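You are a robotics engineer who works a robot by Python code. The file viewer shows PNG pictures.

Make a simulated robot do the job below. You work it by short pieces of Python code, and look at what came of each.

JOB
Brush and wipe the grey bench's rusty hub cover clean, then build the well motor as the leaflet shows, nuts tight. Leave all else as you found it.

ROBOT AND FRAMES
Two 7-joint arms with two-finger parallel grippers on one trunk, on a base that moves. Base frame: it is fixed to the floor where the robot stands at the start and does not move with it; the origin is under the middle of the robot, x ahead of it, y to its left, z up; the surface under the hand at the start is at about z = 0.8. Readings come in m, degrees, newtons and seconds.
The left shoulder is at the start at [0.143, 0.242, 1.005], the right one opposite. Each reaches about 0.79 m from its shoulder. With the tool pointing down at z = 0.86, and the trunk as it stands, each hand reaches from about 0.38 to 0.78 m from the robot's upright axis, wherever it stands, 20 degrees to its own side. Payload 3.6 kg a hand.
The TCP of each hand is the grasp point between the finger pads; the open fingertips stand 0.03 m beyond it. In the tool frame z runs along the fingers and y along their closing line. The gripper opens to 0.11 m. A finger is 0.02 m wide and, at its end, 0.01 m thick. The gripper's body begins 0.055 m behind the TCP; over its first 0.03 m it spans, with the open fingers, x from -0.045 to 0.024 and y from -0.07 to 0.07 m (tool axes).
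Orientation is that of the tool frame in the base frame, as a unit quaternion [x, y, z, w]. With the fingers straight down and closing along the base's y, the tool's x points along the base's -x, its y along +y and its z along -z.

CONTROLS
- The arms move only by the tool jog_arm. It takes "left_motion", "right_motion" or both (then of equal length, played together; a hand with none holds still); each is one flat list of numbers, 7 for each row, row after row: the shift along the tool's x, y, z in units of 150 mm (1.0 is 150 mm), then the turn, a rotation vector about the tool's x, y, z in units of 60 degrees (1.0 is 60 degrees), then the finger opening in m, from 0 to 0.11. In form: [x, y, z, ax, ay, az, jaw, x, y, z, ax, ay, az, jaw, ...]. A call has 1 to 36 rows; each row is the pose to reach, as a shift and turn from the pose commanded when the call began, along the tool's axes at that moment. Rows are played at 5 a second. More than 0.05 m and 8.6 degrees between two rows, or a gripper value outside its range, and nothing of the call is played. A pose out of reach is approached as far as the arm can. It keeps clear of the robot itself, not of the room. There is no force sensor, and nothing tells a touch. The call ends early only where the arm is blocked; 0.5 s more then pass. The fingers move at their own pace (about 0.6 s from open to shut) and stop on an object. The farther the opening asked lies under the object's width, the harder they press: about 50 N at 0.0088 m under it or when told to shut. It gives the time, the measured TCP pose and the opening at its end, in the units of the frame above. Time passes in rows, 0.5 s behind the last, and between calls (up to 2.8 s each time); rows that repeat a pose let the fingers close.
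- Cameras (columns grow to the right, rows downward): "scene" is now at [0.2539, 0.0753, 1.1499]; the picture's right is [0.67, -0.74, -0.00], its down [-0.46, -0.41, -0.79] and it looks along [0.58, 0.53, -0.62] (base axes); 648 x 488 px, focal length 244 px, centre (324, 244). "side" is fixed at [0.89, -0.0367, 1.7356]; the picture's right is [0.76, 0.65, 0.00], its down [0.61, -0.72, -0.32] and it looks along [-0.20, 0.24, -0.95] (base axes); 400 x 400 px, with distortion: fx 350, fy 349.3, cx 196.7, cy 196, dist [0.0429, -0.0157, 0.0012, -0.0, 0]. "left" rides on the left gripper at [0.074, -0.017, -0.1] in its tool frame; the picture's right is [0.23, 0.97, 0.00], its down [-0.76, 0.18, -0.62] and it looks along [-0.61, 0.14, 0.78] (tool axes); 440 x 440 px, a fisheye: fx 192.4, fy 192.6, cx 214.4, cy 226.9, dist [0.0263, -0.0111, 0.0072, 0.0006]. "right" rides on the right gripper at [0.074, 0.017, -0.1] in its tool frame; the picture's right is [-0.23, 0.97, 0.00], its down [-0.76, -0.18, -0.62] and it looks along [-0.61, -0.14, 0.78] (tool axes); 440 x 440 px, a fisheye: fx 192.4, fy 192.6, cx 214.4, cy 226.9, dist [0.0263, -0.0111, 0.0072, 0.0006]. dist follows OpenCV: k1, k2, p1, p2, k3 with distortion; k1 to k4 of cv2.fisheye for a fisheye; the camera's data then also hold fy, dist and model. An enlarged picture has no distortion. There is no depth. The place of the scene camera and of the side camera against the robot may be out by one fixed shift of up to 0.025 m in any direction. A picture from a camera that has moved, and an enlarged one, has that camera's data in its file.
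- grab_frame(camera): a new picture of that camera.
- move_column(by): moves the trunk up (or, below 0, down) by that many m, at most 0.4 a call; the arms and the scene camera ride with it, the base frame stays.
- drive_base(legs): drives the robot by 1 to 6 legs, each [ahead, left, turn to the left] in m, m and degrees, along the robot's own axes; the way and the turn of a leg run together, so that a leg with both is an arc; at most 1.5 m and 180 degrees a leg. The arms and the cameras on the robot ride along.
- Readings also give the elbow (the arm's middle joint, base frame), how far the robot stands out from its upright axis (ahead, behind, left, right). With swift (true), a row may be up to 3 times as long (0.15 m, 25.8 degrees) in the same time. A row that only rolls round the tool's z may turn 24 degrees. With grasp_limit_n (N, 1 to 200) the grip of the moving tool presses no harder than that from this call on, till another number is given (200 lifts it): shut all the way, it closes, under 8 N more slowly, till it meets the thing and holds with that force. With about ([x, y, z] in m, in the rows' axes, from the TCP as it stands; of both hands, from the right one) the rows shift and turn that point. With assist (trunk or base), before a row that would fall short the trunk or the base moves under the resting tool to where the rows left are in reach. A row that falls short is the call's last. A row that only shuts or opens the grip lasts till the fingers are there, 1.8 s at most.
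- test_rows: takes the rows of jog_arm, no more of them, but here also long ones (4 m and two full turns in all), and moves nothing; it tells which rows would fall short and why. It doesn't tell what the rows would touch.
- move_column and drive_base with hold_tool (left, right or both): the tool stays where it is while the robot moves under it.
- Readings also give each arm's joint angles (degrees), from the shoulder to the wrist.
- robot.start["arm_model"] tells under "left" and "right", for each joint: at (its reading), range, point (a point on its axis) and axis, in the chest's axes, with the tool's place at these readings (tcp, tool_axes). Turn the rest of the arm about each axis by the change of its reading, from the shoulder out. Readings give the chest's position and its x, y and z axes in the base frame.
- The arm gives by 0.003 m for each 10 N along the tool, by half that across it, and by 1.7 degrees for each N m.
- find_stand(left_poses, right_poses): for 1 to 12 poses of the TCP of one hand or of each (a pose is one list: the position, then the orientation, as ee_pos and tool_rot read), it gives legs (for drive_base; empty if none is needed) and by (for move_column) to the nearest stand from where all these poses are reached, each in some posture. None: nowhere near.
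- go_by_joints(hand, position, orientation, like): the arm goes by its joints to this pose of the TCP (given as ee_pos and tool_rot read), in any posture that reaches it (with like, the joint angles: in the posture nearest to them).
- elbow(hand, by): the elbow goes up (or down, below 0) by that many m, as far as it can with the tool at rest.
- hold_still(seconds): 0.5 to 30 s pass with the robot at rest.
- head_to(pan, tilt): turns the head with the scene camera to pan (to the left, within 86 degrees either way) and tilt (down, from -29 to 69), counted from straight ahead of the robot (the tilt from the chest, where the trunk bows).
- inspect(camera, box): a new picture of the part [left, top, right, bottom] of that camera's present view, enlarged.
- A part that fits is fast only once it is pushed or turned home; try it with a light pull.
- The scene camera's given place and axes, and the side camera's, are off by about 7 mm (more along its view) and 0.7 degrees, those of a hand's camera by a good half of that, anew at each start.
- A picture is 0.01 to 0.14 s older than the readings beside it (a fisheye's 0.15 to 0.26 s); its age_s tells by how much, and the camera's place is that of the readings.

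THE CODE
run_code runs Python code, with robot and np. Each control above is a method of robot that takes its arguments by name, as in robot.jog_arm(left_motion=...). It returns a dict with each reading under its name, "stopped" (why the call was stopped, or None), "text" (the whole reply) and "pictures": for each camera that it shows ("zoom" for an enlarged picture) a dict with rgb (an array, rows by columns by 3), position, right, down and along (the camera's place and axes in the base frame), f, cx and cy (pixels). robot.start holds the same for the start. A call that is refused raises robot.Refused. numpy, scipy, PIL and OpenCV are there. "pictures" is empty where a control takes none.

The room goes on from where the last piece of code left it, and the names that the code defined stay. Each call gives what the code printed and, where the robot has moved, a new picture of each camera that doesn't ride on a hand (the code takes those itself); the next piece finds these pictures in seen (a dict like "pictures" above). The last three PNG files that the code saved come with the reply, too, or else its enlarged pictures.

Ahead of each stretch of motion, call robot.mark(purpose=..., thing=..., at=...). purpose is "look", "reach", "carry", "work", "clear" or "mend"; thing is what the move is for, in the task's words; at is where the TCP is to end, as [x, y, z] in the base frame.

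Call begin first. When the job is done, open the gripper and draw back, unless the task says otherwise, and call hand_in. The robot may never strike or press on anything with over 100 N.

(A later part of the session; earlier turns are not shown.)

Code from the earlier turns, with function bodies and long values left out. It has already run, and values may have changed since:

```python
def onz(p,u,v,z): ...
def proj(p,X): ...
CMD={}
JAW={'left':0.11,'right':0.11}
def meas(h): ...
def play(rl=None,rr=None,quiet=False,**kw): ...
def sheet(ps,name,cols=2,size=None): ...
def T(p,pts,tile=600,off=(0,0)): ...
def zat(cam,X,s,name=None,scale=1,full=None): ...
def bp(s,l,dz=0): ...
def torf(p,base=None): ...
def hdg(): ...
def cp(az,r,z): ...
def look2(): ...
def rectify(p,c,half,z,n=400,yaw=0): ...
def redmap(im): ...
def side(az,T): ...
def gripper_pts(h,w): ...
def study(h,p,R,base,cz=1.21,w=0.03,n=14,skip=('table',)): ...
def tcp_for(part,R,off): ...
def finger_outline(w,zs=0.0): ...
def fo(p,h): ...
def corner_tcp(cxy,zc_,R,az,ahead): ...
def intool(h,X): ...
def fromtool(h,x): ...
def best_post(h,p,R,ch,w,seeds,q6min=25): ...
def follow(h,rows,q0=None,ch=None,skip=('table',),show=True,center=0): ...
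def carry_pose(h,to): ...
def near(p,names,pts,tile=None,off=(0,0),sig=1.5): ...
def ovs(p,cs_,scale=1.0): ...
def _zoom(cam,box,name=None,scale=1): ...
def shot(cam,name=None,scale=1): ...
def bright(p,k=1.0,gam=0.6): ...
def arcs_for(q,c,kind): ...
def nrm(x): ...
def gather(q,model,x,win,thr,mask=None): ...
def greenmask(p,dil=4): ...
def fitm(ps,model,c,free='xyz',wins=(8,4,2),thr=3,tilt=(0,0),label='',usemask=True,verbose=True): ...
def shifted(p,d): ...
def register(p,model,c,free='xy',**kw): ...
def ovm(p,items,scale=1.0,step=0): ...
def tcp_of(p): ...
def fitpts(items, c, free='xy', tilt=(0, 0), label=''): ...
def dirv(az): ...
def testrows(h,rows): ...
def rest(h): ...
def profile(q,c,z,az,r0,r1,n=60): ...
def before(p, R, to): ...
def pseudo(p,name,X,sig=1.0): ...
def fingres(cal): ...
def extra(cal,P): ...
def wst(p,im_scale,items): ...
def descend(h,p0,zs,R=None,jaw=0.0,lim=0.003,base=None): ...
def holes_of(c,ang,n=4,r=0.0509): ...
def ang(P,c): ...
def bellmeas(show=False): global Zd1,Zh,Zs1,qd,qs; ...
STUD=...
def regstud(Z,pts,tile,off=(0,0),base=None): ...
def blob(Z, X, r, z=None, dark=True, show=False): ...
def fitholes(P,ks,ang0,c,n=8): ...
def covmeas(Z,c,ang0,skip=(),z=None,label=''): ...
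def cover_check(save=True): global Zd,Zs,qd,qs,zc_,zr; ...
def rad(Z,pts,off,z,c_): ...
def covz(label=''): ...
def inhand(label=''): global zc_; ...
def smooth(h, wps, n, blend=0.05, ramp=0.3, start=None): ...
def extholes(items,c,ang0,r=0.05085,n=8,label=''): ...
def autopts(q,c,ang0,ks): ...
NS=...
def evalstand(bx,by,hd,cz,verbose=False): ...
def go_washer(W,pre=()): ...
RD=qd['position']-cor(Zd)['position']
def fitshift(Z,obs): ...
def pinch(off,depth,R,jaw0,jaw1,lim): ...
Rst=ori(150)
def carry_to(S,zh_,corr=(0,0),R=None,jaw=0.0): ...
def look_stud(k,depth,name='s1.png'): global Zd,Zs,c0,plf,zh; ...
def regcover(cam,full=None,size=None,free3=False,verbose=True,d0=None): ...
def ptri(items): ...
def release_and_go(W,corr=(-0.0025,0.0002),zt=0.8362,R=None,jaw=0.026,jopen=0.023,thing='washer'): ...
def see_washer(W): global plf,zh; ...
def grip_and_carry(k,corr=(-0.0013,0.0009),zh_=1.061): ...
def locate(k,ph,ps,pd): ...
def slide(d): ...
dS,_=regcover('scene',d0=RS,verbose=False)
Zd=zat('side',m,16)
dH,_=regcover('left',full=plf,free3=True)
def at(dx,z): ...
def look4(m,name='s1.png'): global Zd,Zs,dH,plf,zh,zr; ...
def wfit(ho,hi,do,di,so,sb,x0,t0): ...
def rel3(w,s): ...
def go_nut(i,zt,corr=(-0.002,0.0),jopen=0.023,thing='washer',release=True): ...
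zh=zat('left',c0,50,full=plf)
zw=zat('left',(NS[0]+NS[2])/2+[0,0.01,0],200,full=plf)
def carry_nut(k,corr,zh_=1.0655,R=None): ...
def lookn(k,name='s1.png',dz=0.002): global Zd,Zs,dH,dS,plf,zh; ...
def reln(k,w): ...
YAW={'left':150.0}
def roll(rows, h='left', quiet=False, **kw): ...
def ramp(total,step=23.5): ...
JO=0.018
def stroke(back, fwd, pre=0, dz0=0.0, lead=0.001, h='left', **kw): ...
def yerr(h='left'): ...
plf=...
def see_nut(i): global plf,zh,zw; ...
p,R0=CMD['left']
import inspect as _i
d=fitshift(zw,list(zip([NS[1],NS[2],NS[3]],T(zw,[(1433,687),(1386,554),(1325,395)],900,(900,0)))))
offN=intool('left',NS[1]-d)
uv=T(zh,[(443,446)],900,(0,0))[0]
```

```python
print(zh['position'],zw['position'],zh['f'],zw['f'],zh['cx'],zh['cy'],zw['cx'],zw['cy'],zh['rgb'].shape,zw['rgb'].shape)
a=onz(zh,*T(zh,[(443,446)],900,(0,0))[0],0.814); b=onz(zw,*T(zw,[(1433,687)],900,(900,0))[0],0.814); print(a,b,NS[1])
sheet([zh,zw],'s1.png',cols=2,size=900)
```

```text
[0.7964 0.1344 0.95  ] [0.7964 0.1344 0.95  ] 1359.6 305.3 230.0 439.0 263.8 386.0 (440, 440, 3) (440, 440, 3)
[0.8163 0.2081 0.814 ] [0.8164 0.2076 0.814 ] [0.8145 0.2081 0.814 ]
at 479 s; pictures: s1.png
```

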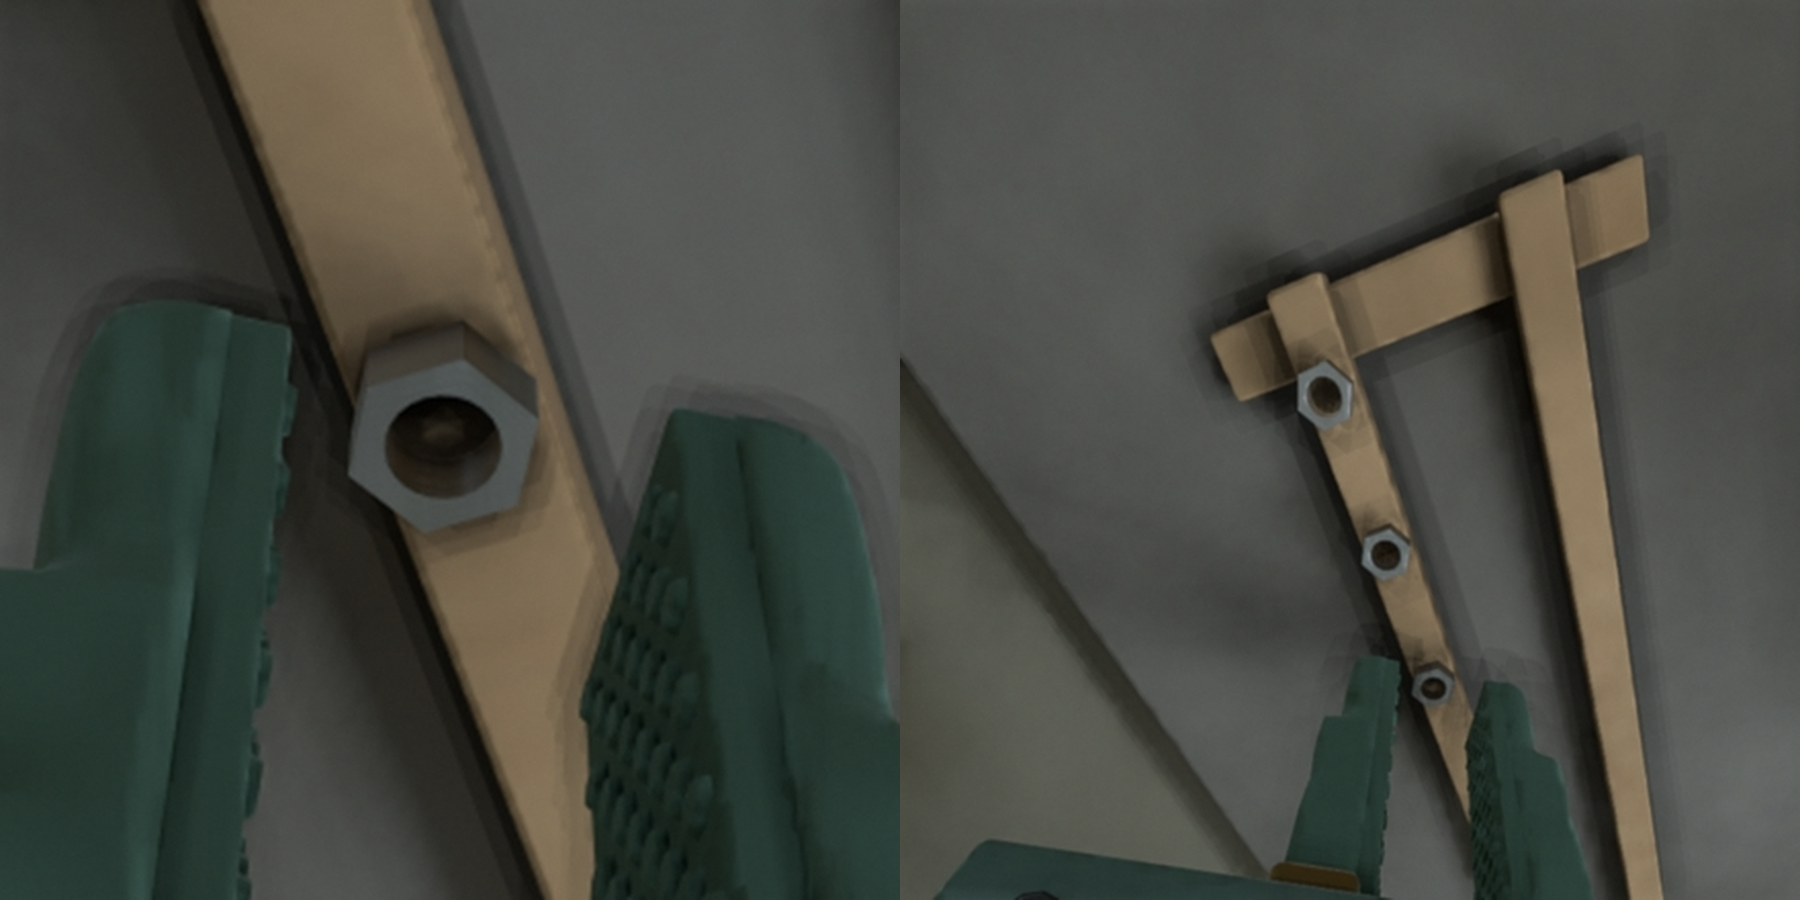

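```python
p0,R_=CMD['left']; tgt=p0+R_.apply([offN[0],offN[1],offN[2]-0.0273])
robot.mark(purpose='reach',thing='nut',at=[float(v) for v in tgt])
r=pinch(offN,0.0273,R_,0.02,0.017,25)
plf=rest('left'); zh=zat('left',NS[1],60,full=plf); Zs=zat('scene',NS[1],30); sheet([bright(zh),bright(Zs)],'s1.png',cols=2,size=800)
```

```text
left t=480.5 pos [0.8137 0.2065 0.8384] err mm [-0.3 -1.3 -0.1] rot err [0.1  0.06 0.03] w 0.0092 q [88.6, 47.1, -114.5, 56.6, -97.0, 72.0, -92.9]
left at rest [0.8147 0.2063 0.8405] err mm [ 0.8 -1.4  2.1] rot [0.04 0.1  0.14]
at 481 s; pictures: scene, side, s1.png
```

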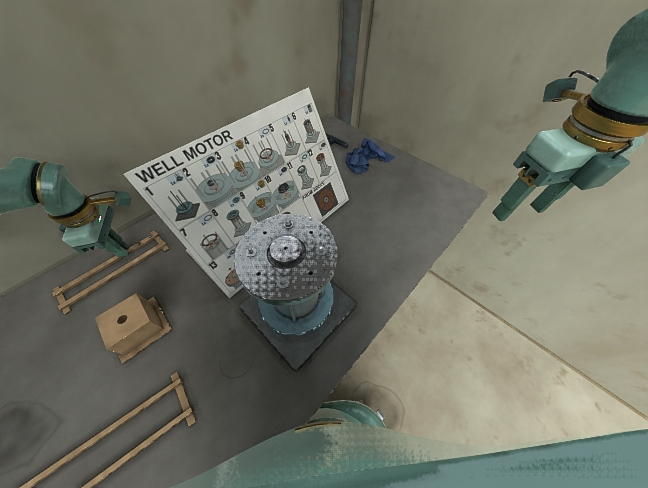

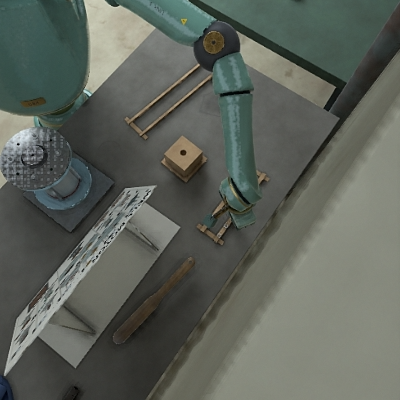

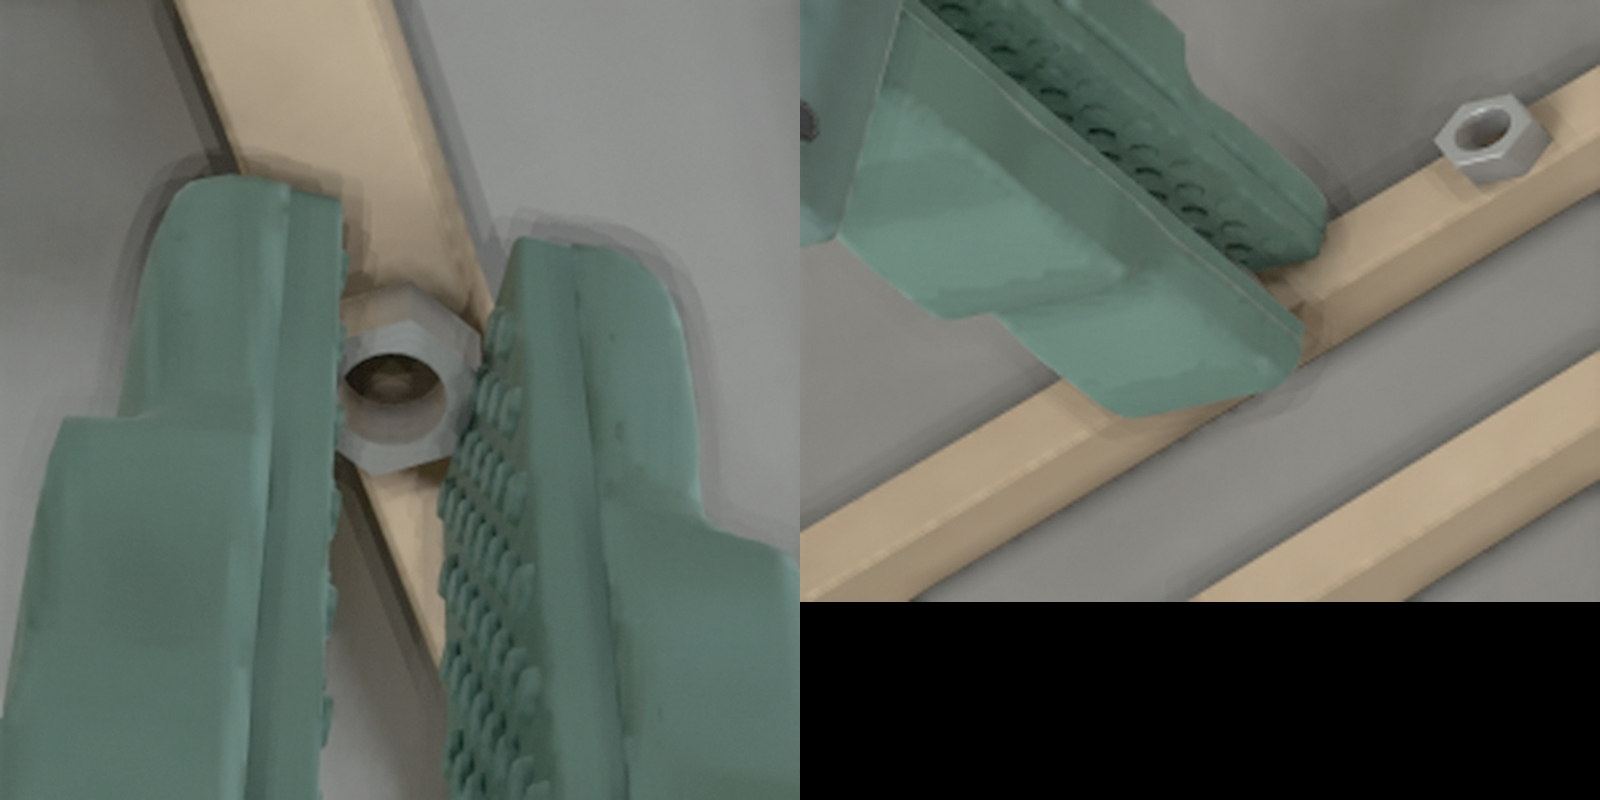

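```python
print(np.round(Rst.apply([-1,0,0]),3))
ok=carry_nut('NL',(-0.0005,0.001))
if ok: lookn('NL')
```

```text
[-0.866  0.5    0.   ]
end q [ 111.   19.  -93.  125. -110.  101.   81.] min margin 12 max err 0.0000 {'leaf': (0.05, 0.121), 'studs': (0.004, 0.174), 'stator': (0.057, 0.229), 'wall': (0.03, 0.054), 'bell': (0.023, 0.195), 'cover': (0.015, 0.18)}
left every row is in reach
left t=484.7 pos [0.3756 0.0118 1.0657] err mm [ 1.5 -1.7  0.2] rot err [-0.11  0.03  0.2 ] w 0.0092 q [110.2, 18.8, -92.2, 125.1, -110.5, 101.9, 80.6]
left at rest [0.3765 0.0123 1.0665] err mm [ 2.4 -1.2  1. ] rot [-0.21  0.07  0.26]
left holes 4 shift mm [-0.86  0.29  0.81] res 0.2
scene holes 1 shift mm [-1.14  0.53  0.  ] res 0.0
at 485 s; pictures: scene, side, s1.png
```

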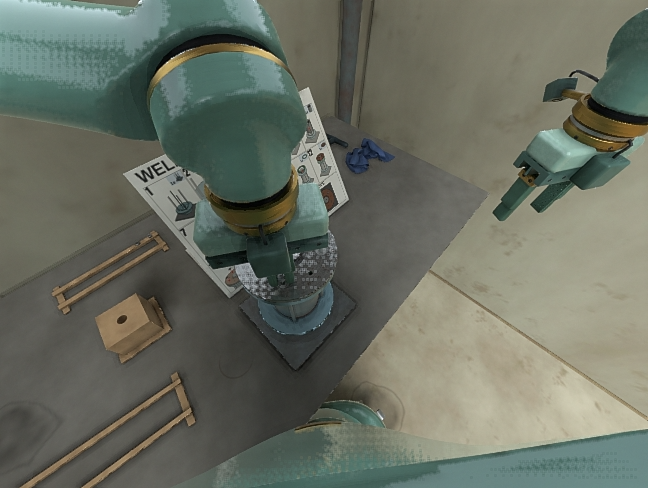

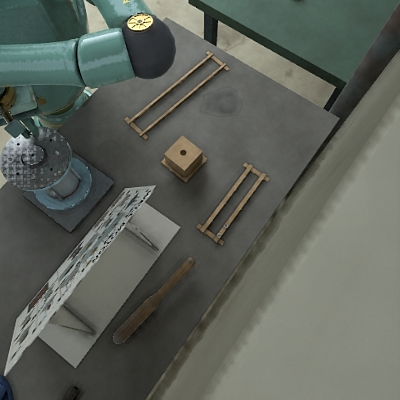

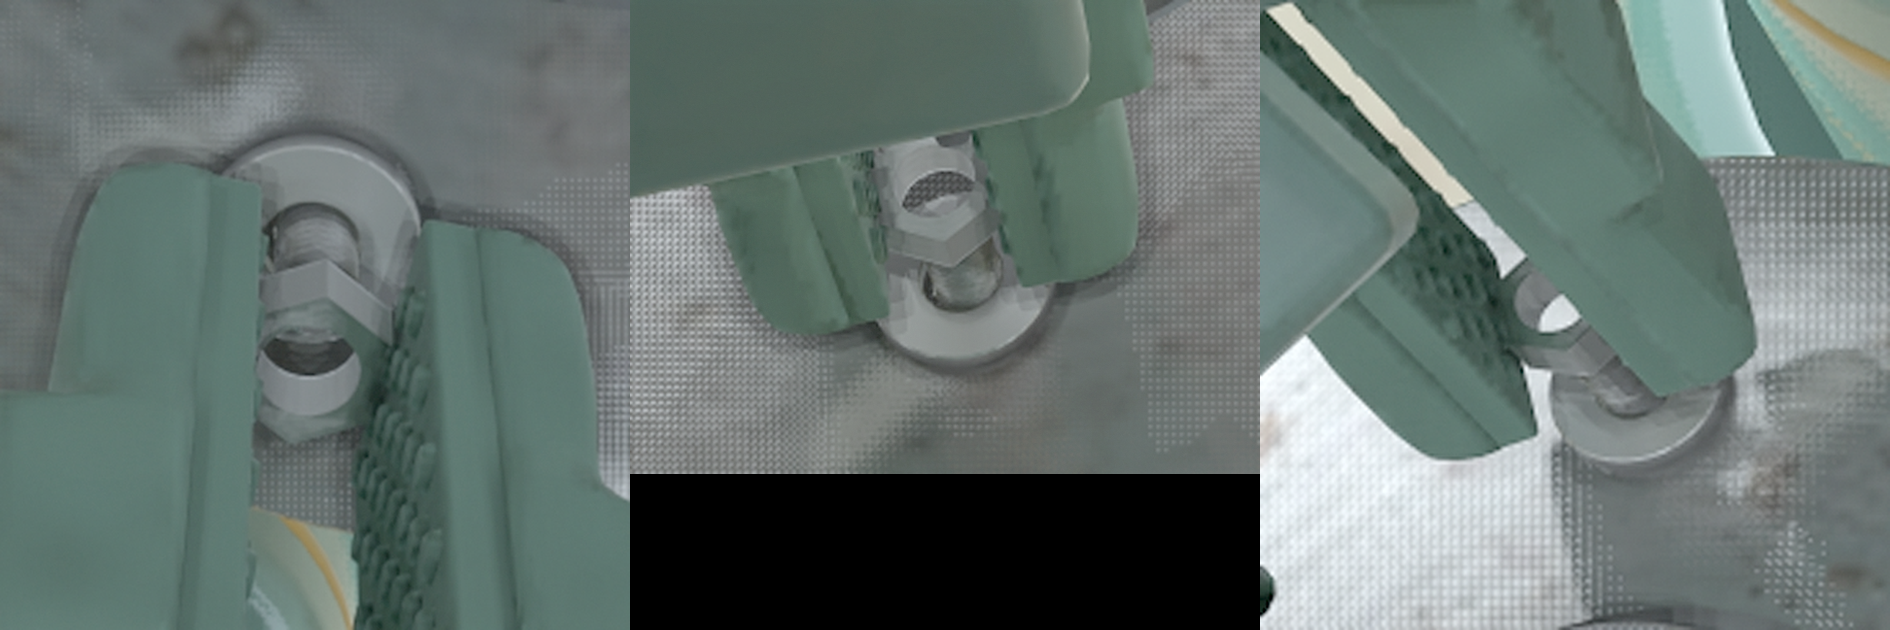

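```python
d=reln('NL',[(309,373),(937,181),(1549,301)])
d2=reln('NL',[(309,373),(937,181),None]); d3=reln('NL',[(309,373),None,(1549,301)])
sheet([bright(zh),bright(Zs),bright(Zd)],'s1.png',cols=2,size=900)
# where the stud axis projects
for q,Z in ((shifted(zh,dH),zh),(shifted(Zs,dS),Zs),(shifted(Zd,RD),Zd)):
    s=630/Z['rgb'].shape[1]; print([np.round((proj(q,STUD['NL']+[0,0,z])[0]+.5)*s,0) for z in (-0.0081,0,0.008)])
```

```text
tri [0.3745 0.0126 1.0391] [0.87 0.12 0.82]
to go [ 0.09 -0.14 -8.83] in tool [-1.03  0.39 28.18]
tri [0.3741 0.0129 1.04  ] [0.19 0.19]
to go [ 0.46 -0.38 -9.71] in tool [-1.47  0.37 27.3 ]
tri [0.3725 0.0131 1.0361] [0.8 0.8]
to go [ 2.13 -0.6  -5.81] in tool [-3.03  0.99 31.2 ]
[array([315., 235.]), array([315., 292.]), array([316., 353.])]
[array([334., 271.]), array([322., 229.]), array([309., 185.])]
[array([370., 385.]), array([330., 342.]), array([290., 299.])]
at 485 s; pictures: s1.png
```

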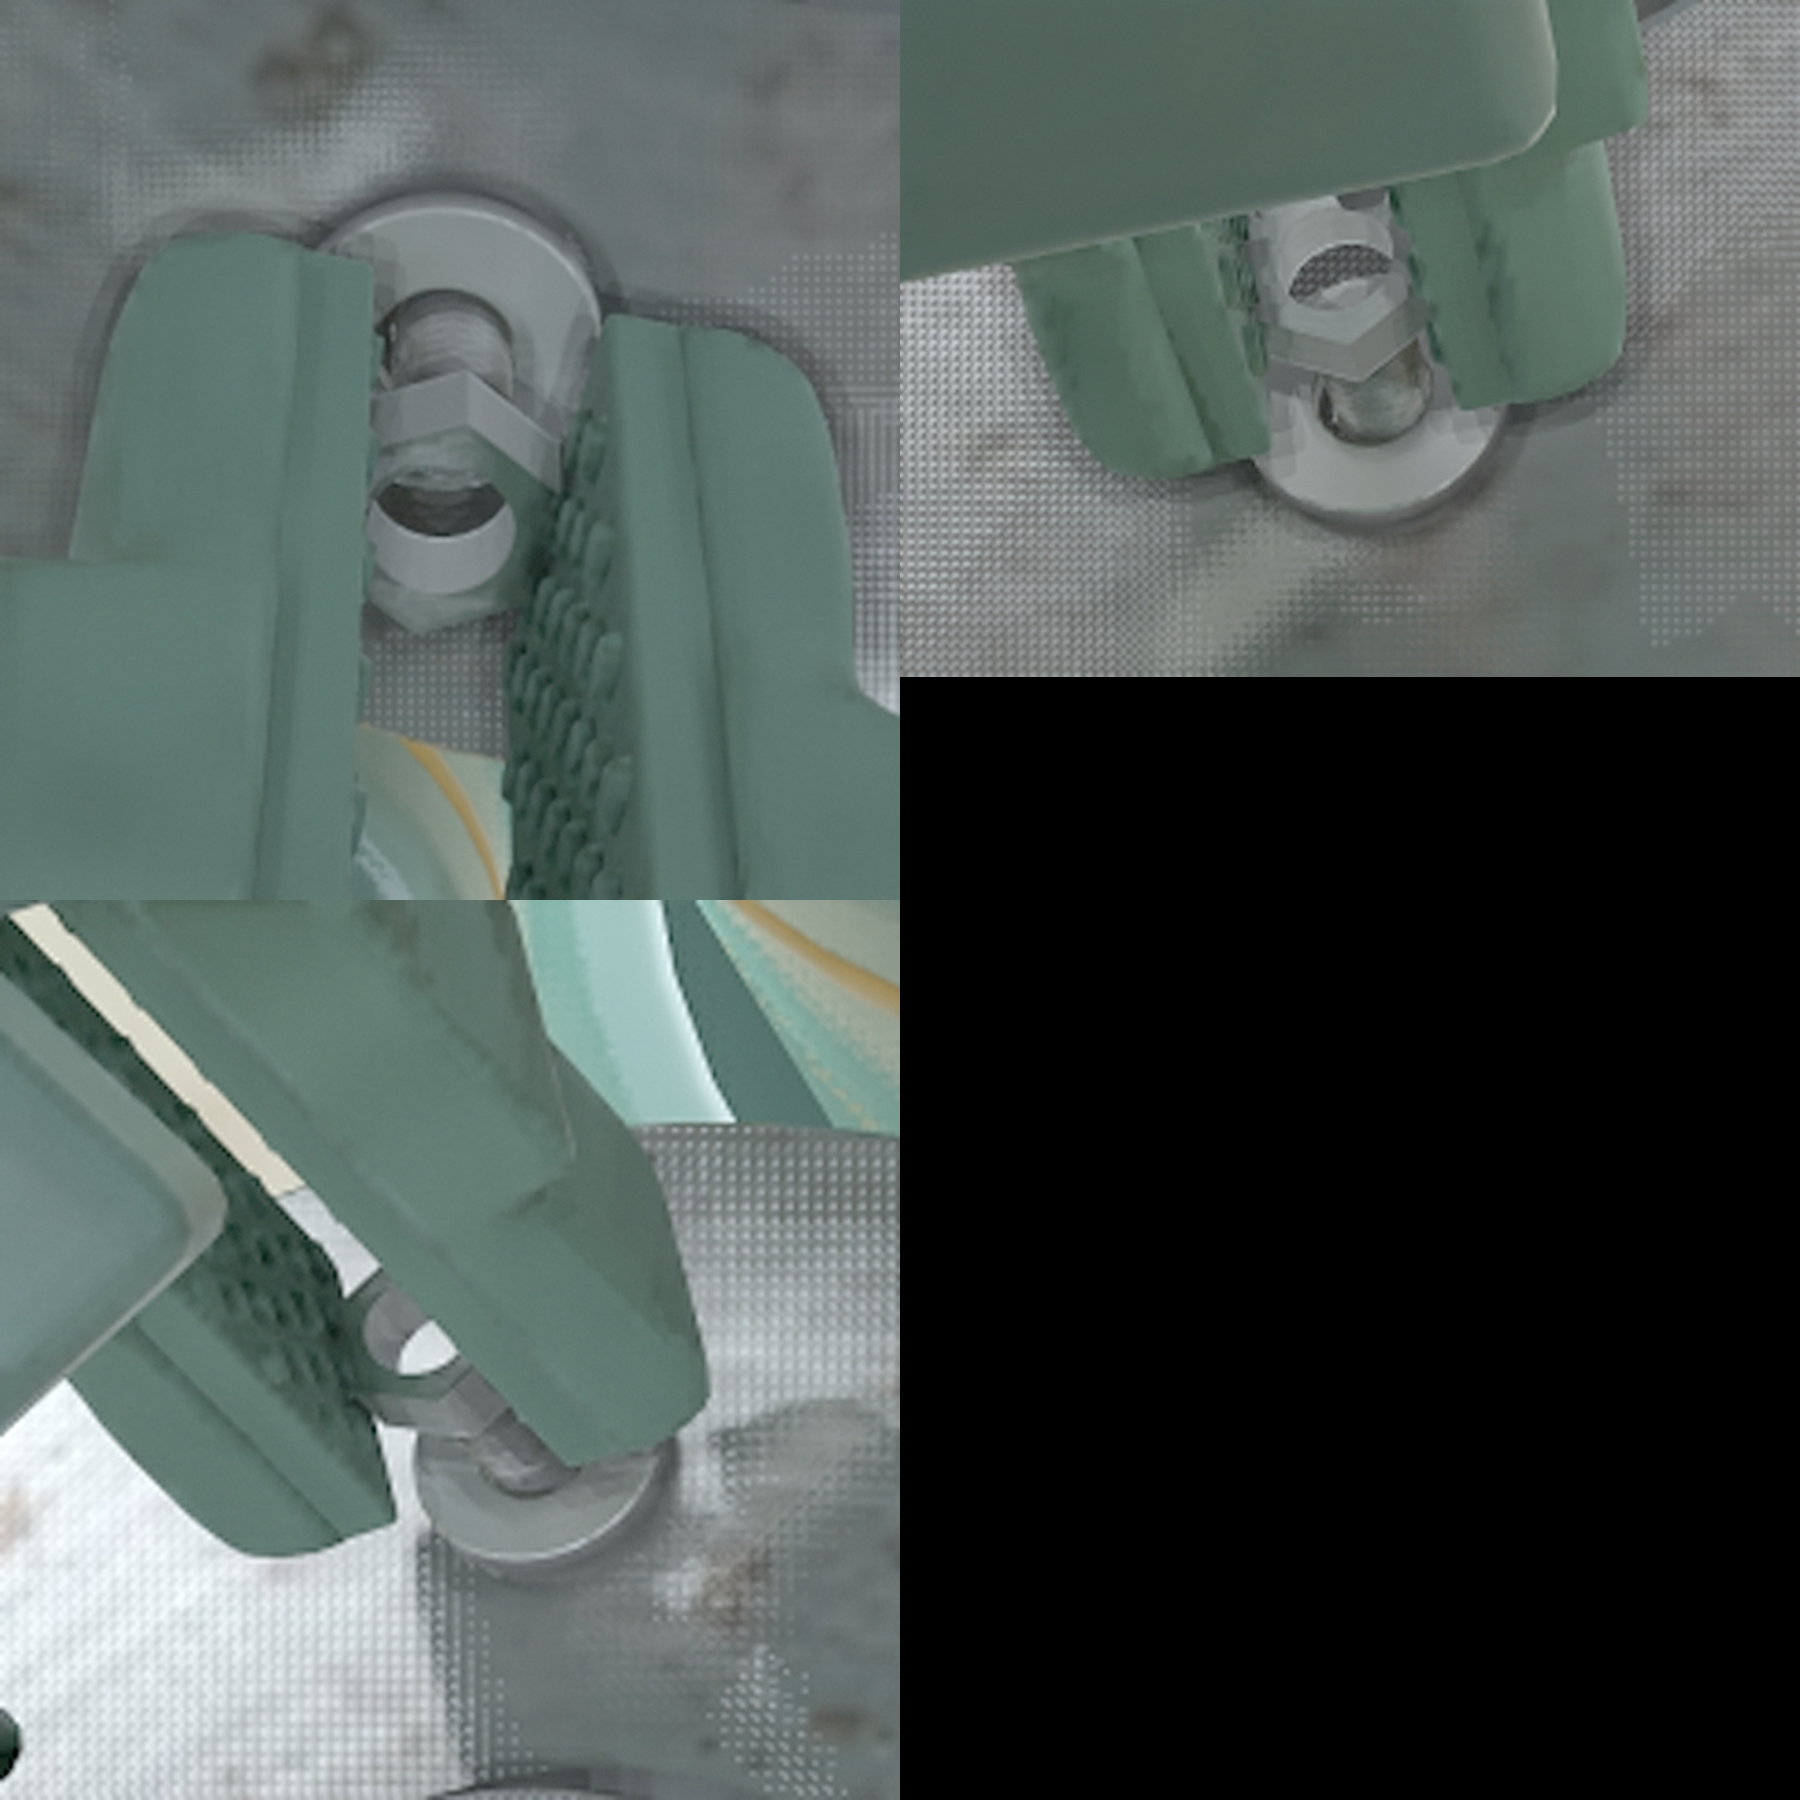

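```python
p,R_=CMD['left']; q=p+[0.0003,-0.0003,0]
robot.mark(purpose='carry',thing='nut',at=[float(STUD['NL'][0]),float(STUD['NL'][1]),1.0588])
play(rl=[(q+[0,0,-0.002],R_,0.0),(q+[0,0,-0.0045],R_,0.0),(q+[0,0,-0.0067],R_,0.0),(q+[0,0,-0.0067],R_,0.0)])
lookn('NL')
```

```text
left t=485.6 pos [0.3756 0.0132 1.0569] err mm [ 1.2 -0.  -1.9] rot err [-0.19  0.17  0.09] w 0.0092 q [109.4, 18.7, -92.9, 125.3, -111.3, 101.3, 81.2]
left at rest [0.3748 0.0131 1.0584] err mm [ 0.4 -0.1 -0.4] rot [-0.13  0.23  0.28]
left holes 3 shift mm [ 0.39 -1.05  1.96] res 0.1
scene holes 1 shift mm [-1.24  0.46  0.  ] res 0.0
at 486 s; pictures: scene, side, s1.png
```

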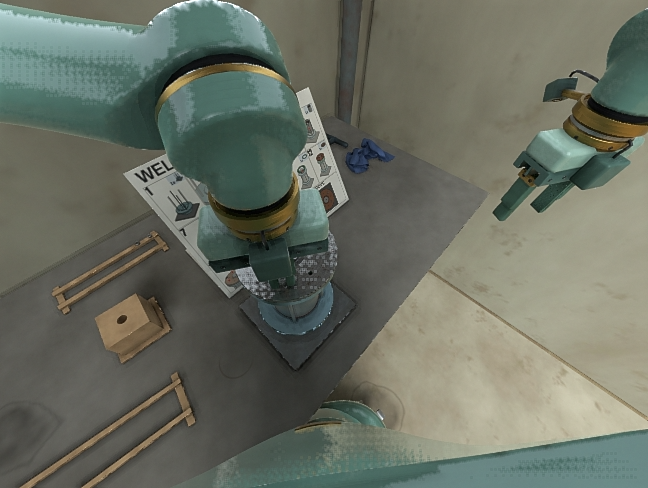

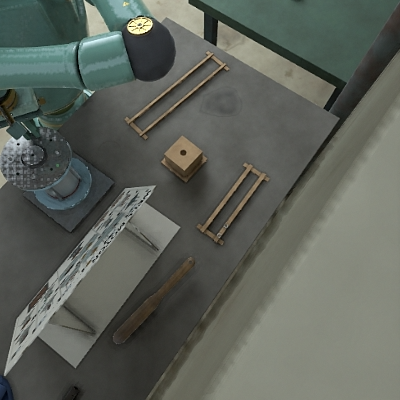

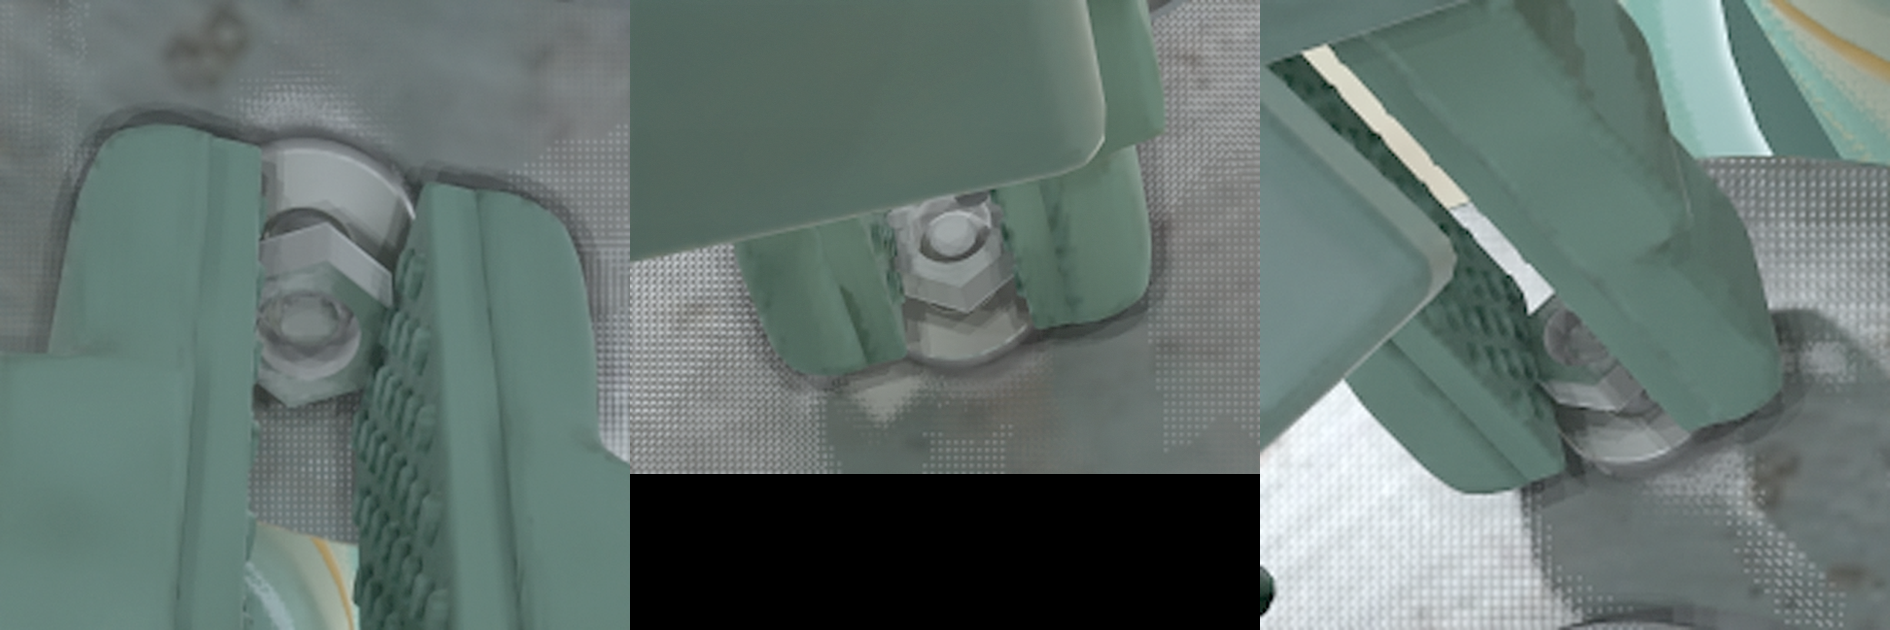

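```python
YAW['left']=150.0
def trows(rows,h='left'):
    m=[]
    for dz,a,j in rows: m+=[0.0,0.0,float(dz/0.15),0.0,0.0,float(a/60),float(j)]
    r=robot.test_rows(**{h+'_motion':m}); print(r['text'][:300])
rows=[(0.0008,0,0.0)]+[(0.0008+0.001*a/360,a,0.0) for a in ramp(230)]
trows(rows); trows([(0,a,0.0) for a in ramp(-70)])
robot.mark(purpose='work',thing='nut',at=[float(STUD['NL'][0]),float(STUD['NL'][1]),1.054])
r=roll(rows+[rows[-1]]); print(yerr(),CMD['left'][0])
lookn('NL')
```

```text
every row is in reach
every row is in reach
left t=488.4 pos [0.3743 0.0139 1.0573] err mm [-0.1  0.7 -0.1] rot err [ 0.24  0.1  -0.02] w 0.0092 q [122.7, 16.6, -104.8, 125.3, -97.4, 83.8, -145.0]
-0.02191540489380218 [0.3744 0.0132 1.0574]
left at rest [0.3755 0.013  1.0574] err mm [ 1.1 -0.2  0. ] rot [-0.01  0.09  0.03]
left holes 3 shift mm [-0.56  2.35 -2.1 ] res 3.4
scene holes 2 shift mm [-1.38  0.66  0.  ] res 0.6
at 488 s; pictures: scene, side, s1.png
```

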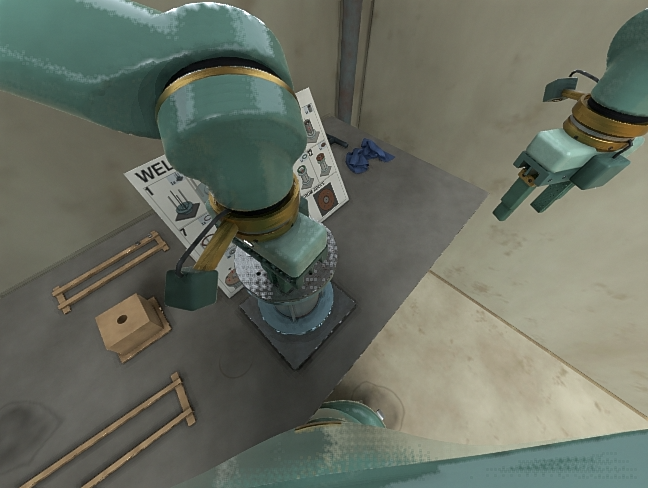

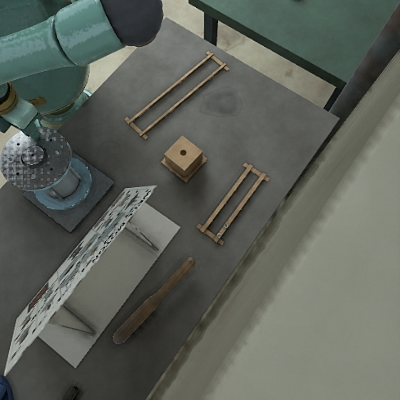

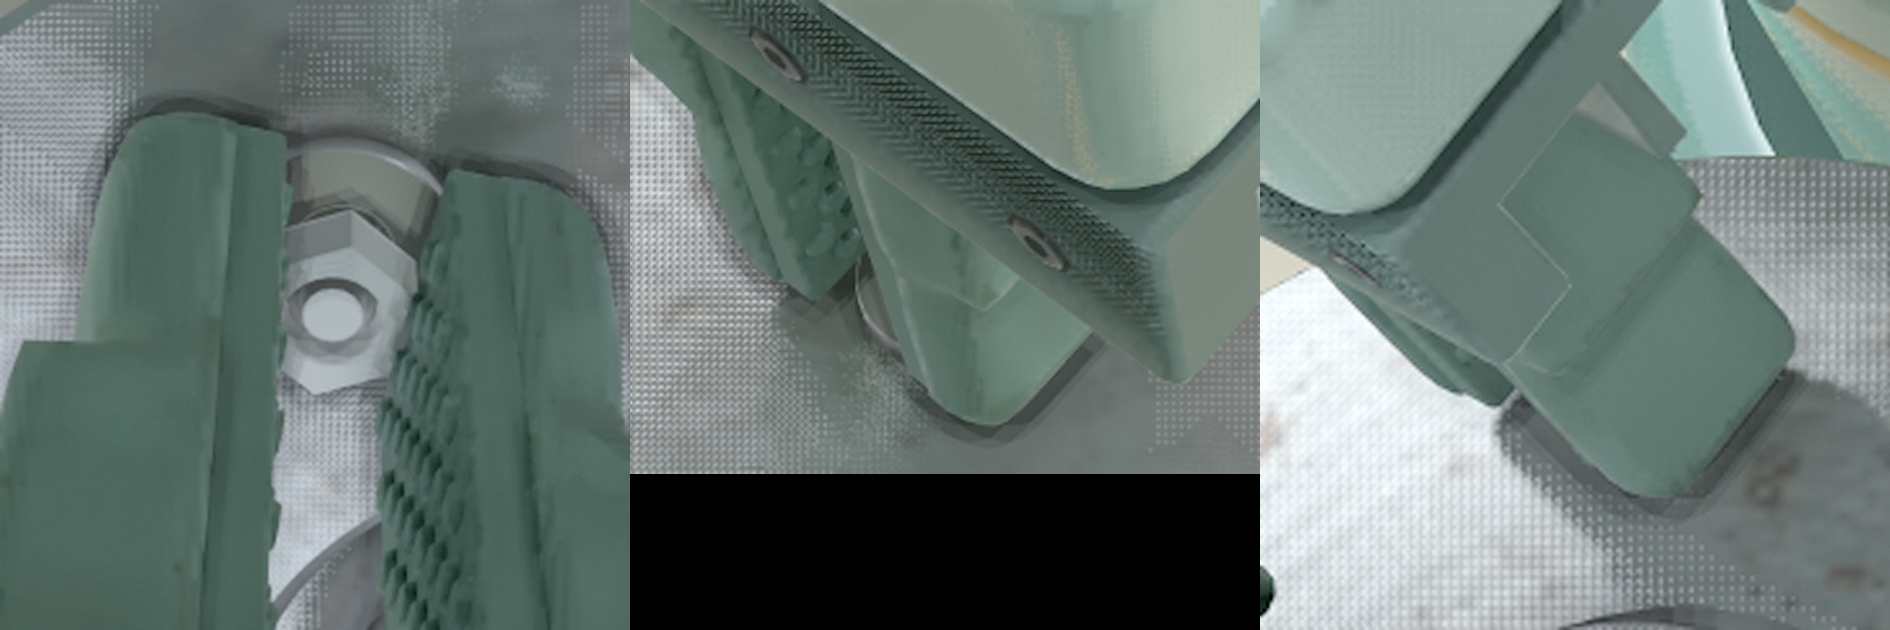

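```python
for i in range(2):
    r=stroke(300,300,dz0=-0.0003)
    print(i,yerr(),CMD['left'][0][2])
    if r['stopped'] or abs(yerr())>1.0 and False: break
lookn('NL')
```

```text
left t=495.9 pos [0.3746 0.0129 1.056 ] err mm [ 0.2 -0.3 -0.8] rot err [ 0.06  0.25 -0.18] w 0.0092 q [122.6, 16.5, -105.5, 125.1, -97.1, 83.0, -145.2]
0 -0.18336129705095416 1.0568277777777777
left t=503.3 pos [0.3743 0.0133 1.0555] err mm [-0.1  0.1 -0.8] rot err [ 0.09 -0.07 -0.34] w 0.0091 q [123.4, 16.4, -104.9, 125.4, -96.8, 83.6, -145.2]
1 -0.34484672510792563 1.0562944444444444
left at rest [0.3752 0.0131 1.0565] err mm [ 0.8 -0.1  0.2] rot [ 0.12  0.05 -0.29]
left holes 2 shift mm [-1.35  0.61  1.05] res 0.2
scene holes 2 shift mm [-1.2   0.48  0.  ] res 0.0
at 503 s; pictures: scene, side, s1.png
```

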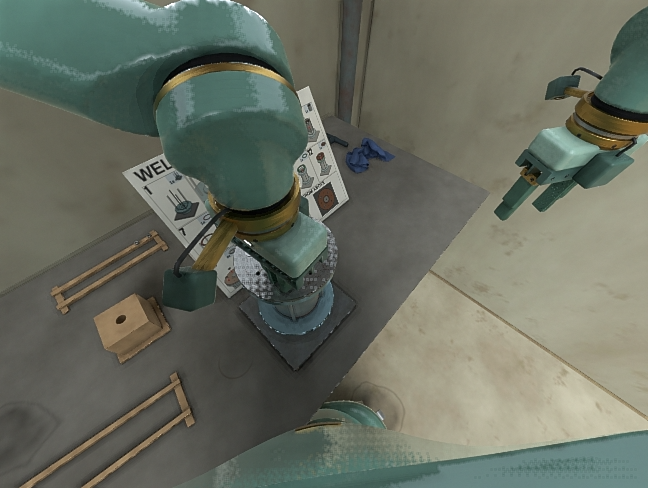

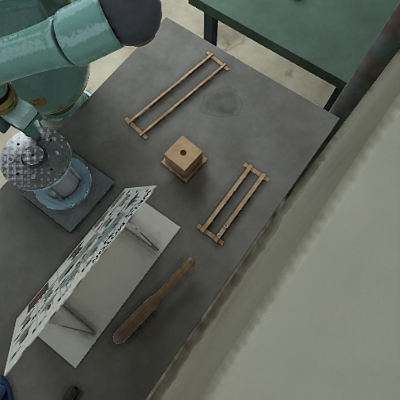

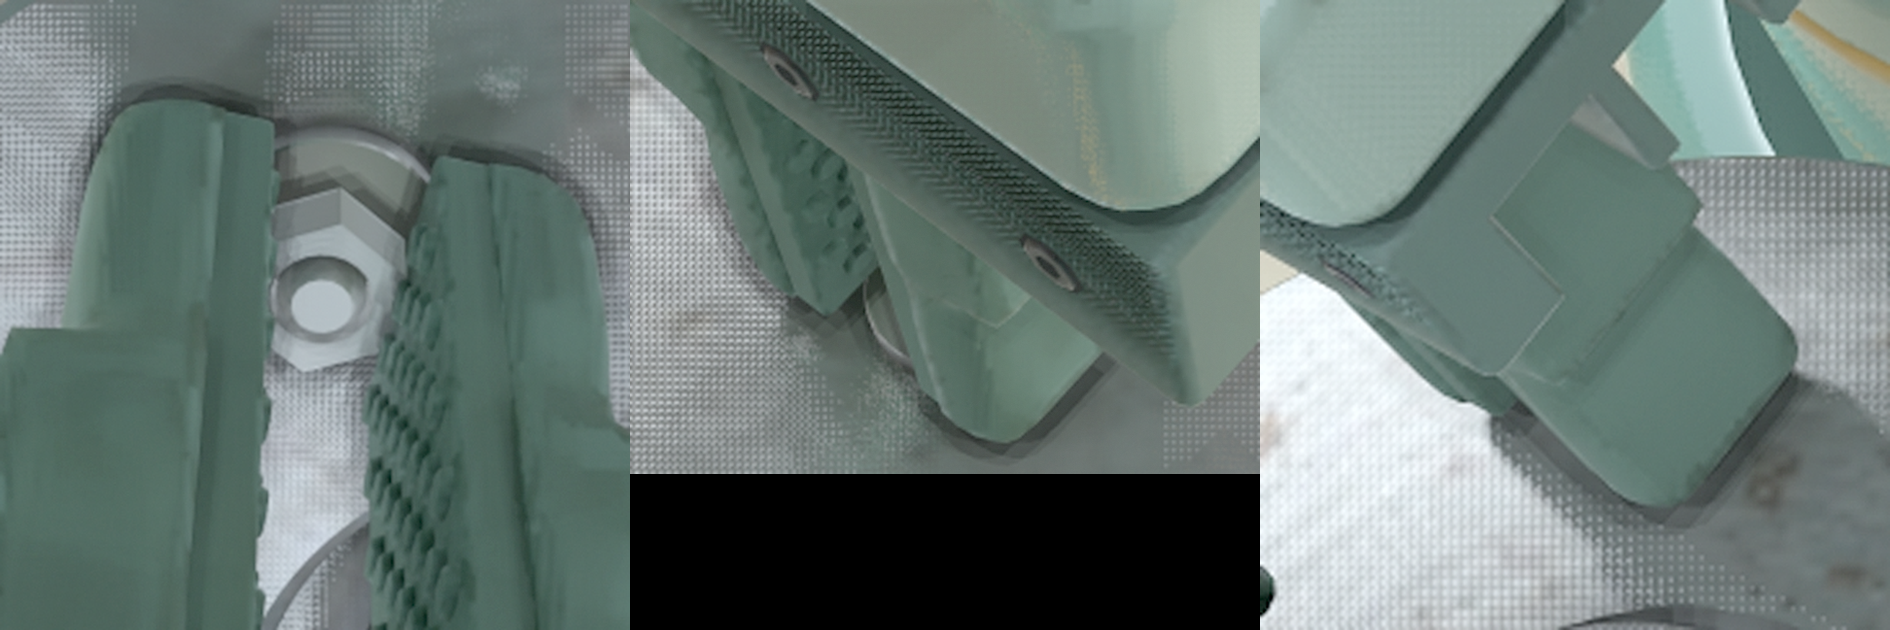

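```python
for i in range(3):
    r=stroke(300,300,dz0=-0.0001)
    print(i,yerr(),CMD['left'][0][2])
    if r['stopped'] or yerr()>0.6: break
lookn('NL')
```

```text
left t=510.7 pos [0.3742 0.0129 1.0544] err mm [-0.2 -0.3 -1.2] rot err [-0.01  0.16 -0.34] w 0.0092 q [122.8, 16.3, -105.8, 125.3, -97.3, 82.6, -144.8]
0 -0.34484661012696927 1.0555611111111112
left t=518.2 pos [0.3742 0.0129 1.0543] err mm [-0.2 -0.3 -0.5] rot err [ 0.15  0.18 -0.34] w 0.0091 q [122.8, 16.2, -106.0, 125.1, -97.0, 82.5, -145.0]
1 -0.34484638016546415 1.054827777777778
left t=525.6 pos [0.3748 0.013  1.053 ] err mm [ 0.4 -0.2 -1.1] rot err [ 0.21  0.42 -0.02] w 0.0092 q [123.2, 16.3, -105.9, 125.3, -96.7, 82.3, -144.7]
2 -0.02191531725116769 1.0540944444444447
left at rest [0.3757 0.0144 1.0542] err mm [1.3 1.2 0.1] rot [ 0.16  0.38 -0.08]
left holes 2 shift mm [-2.35  2.15  1.85] res 2.7
scene holes 2 shift mm [-0.63  0.16  0.  ] res 2.1
at 526 s; pictures: scene, side, s1.png
```

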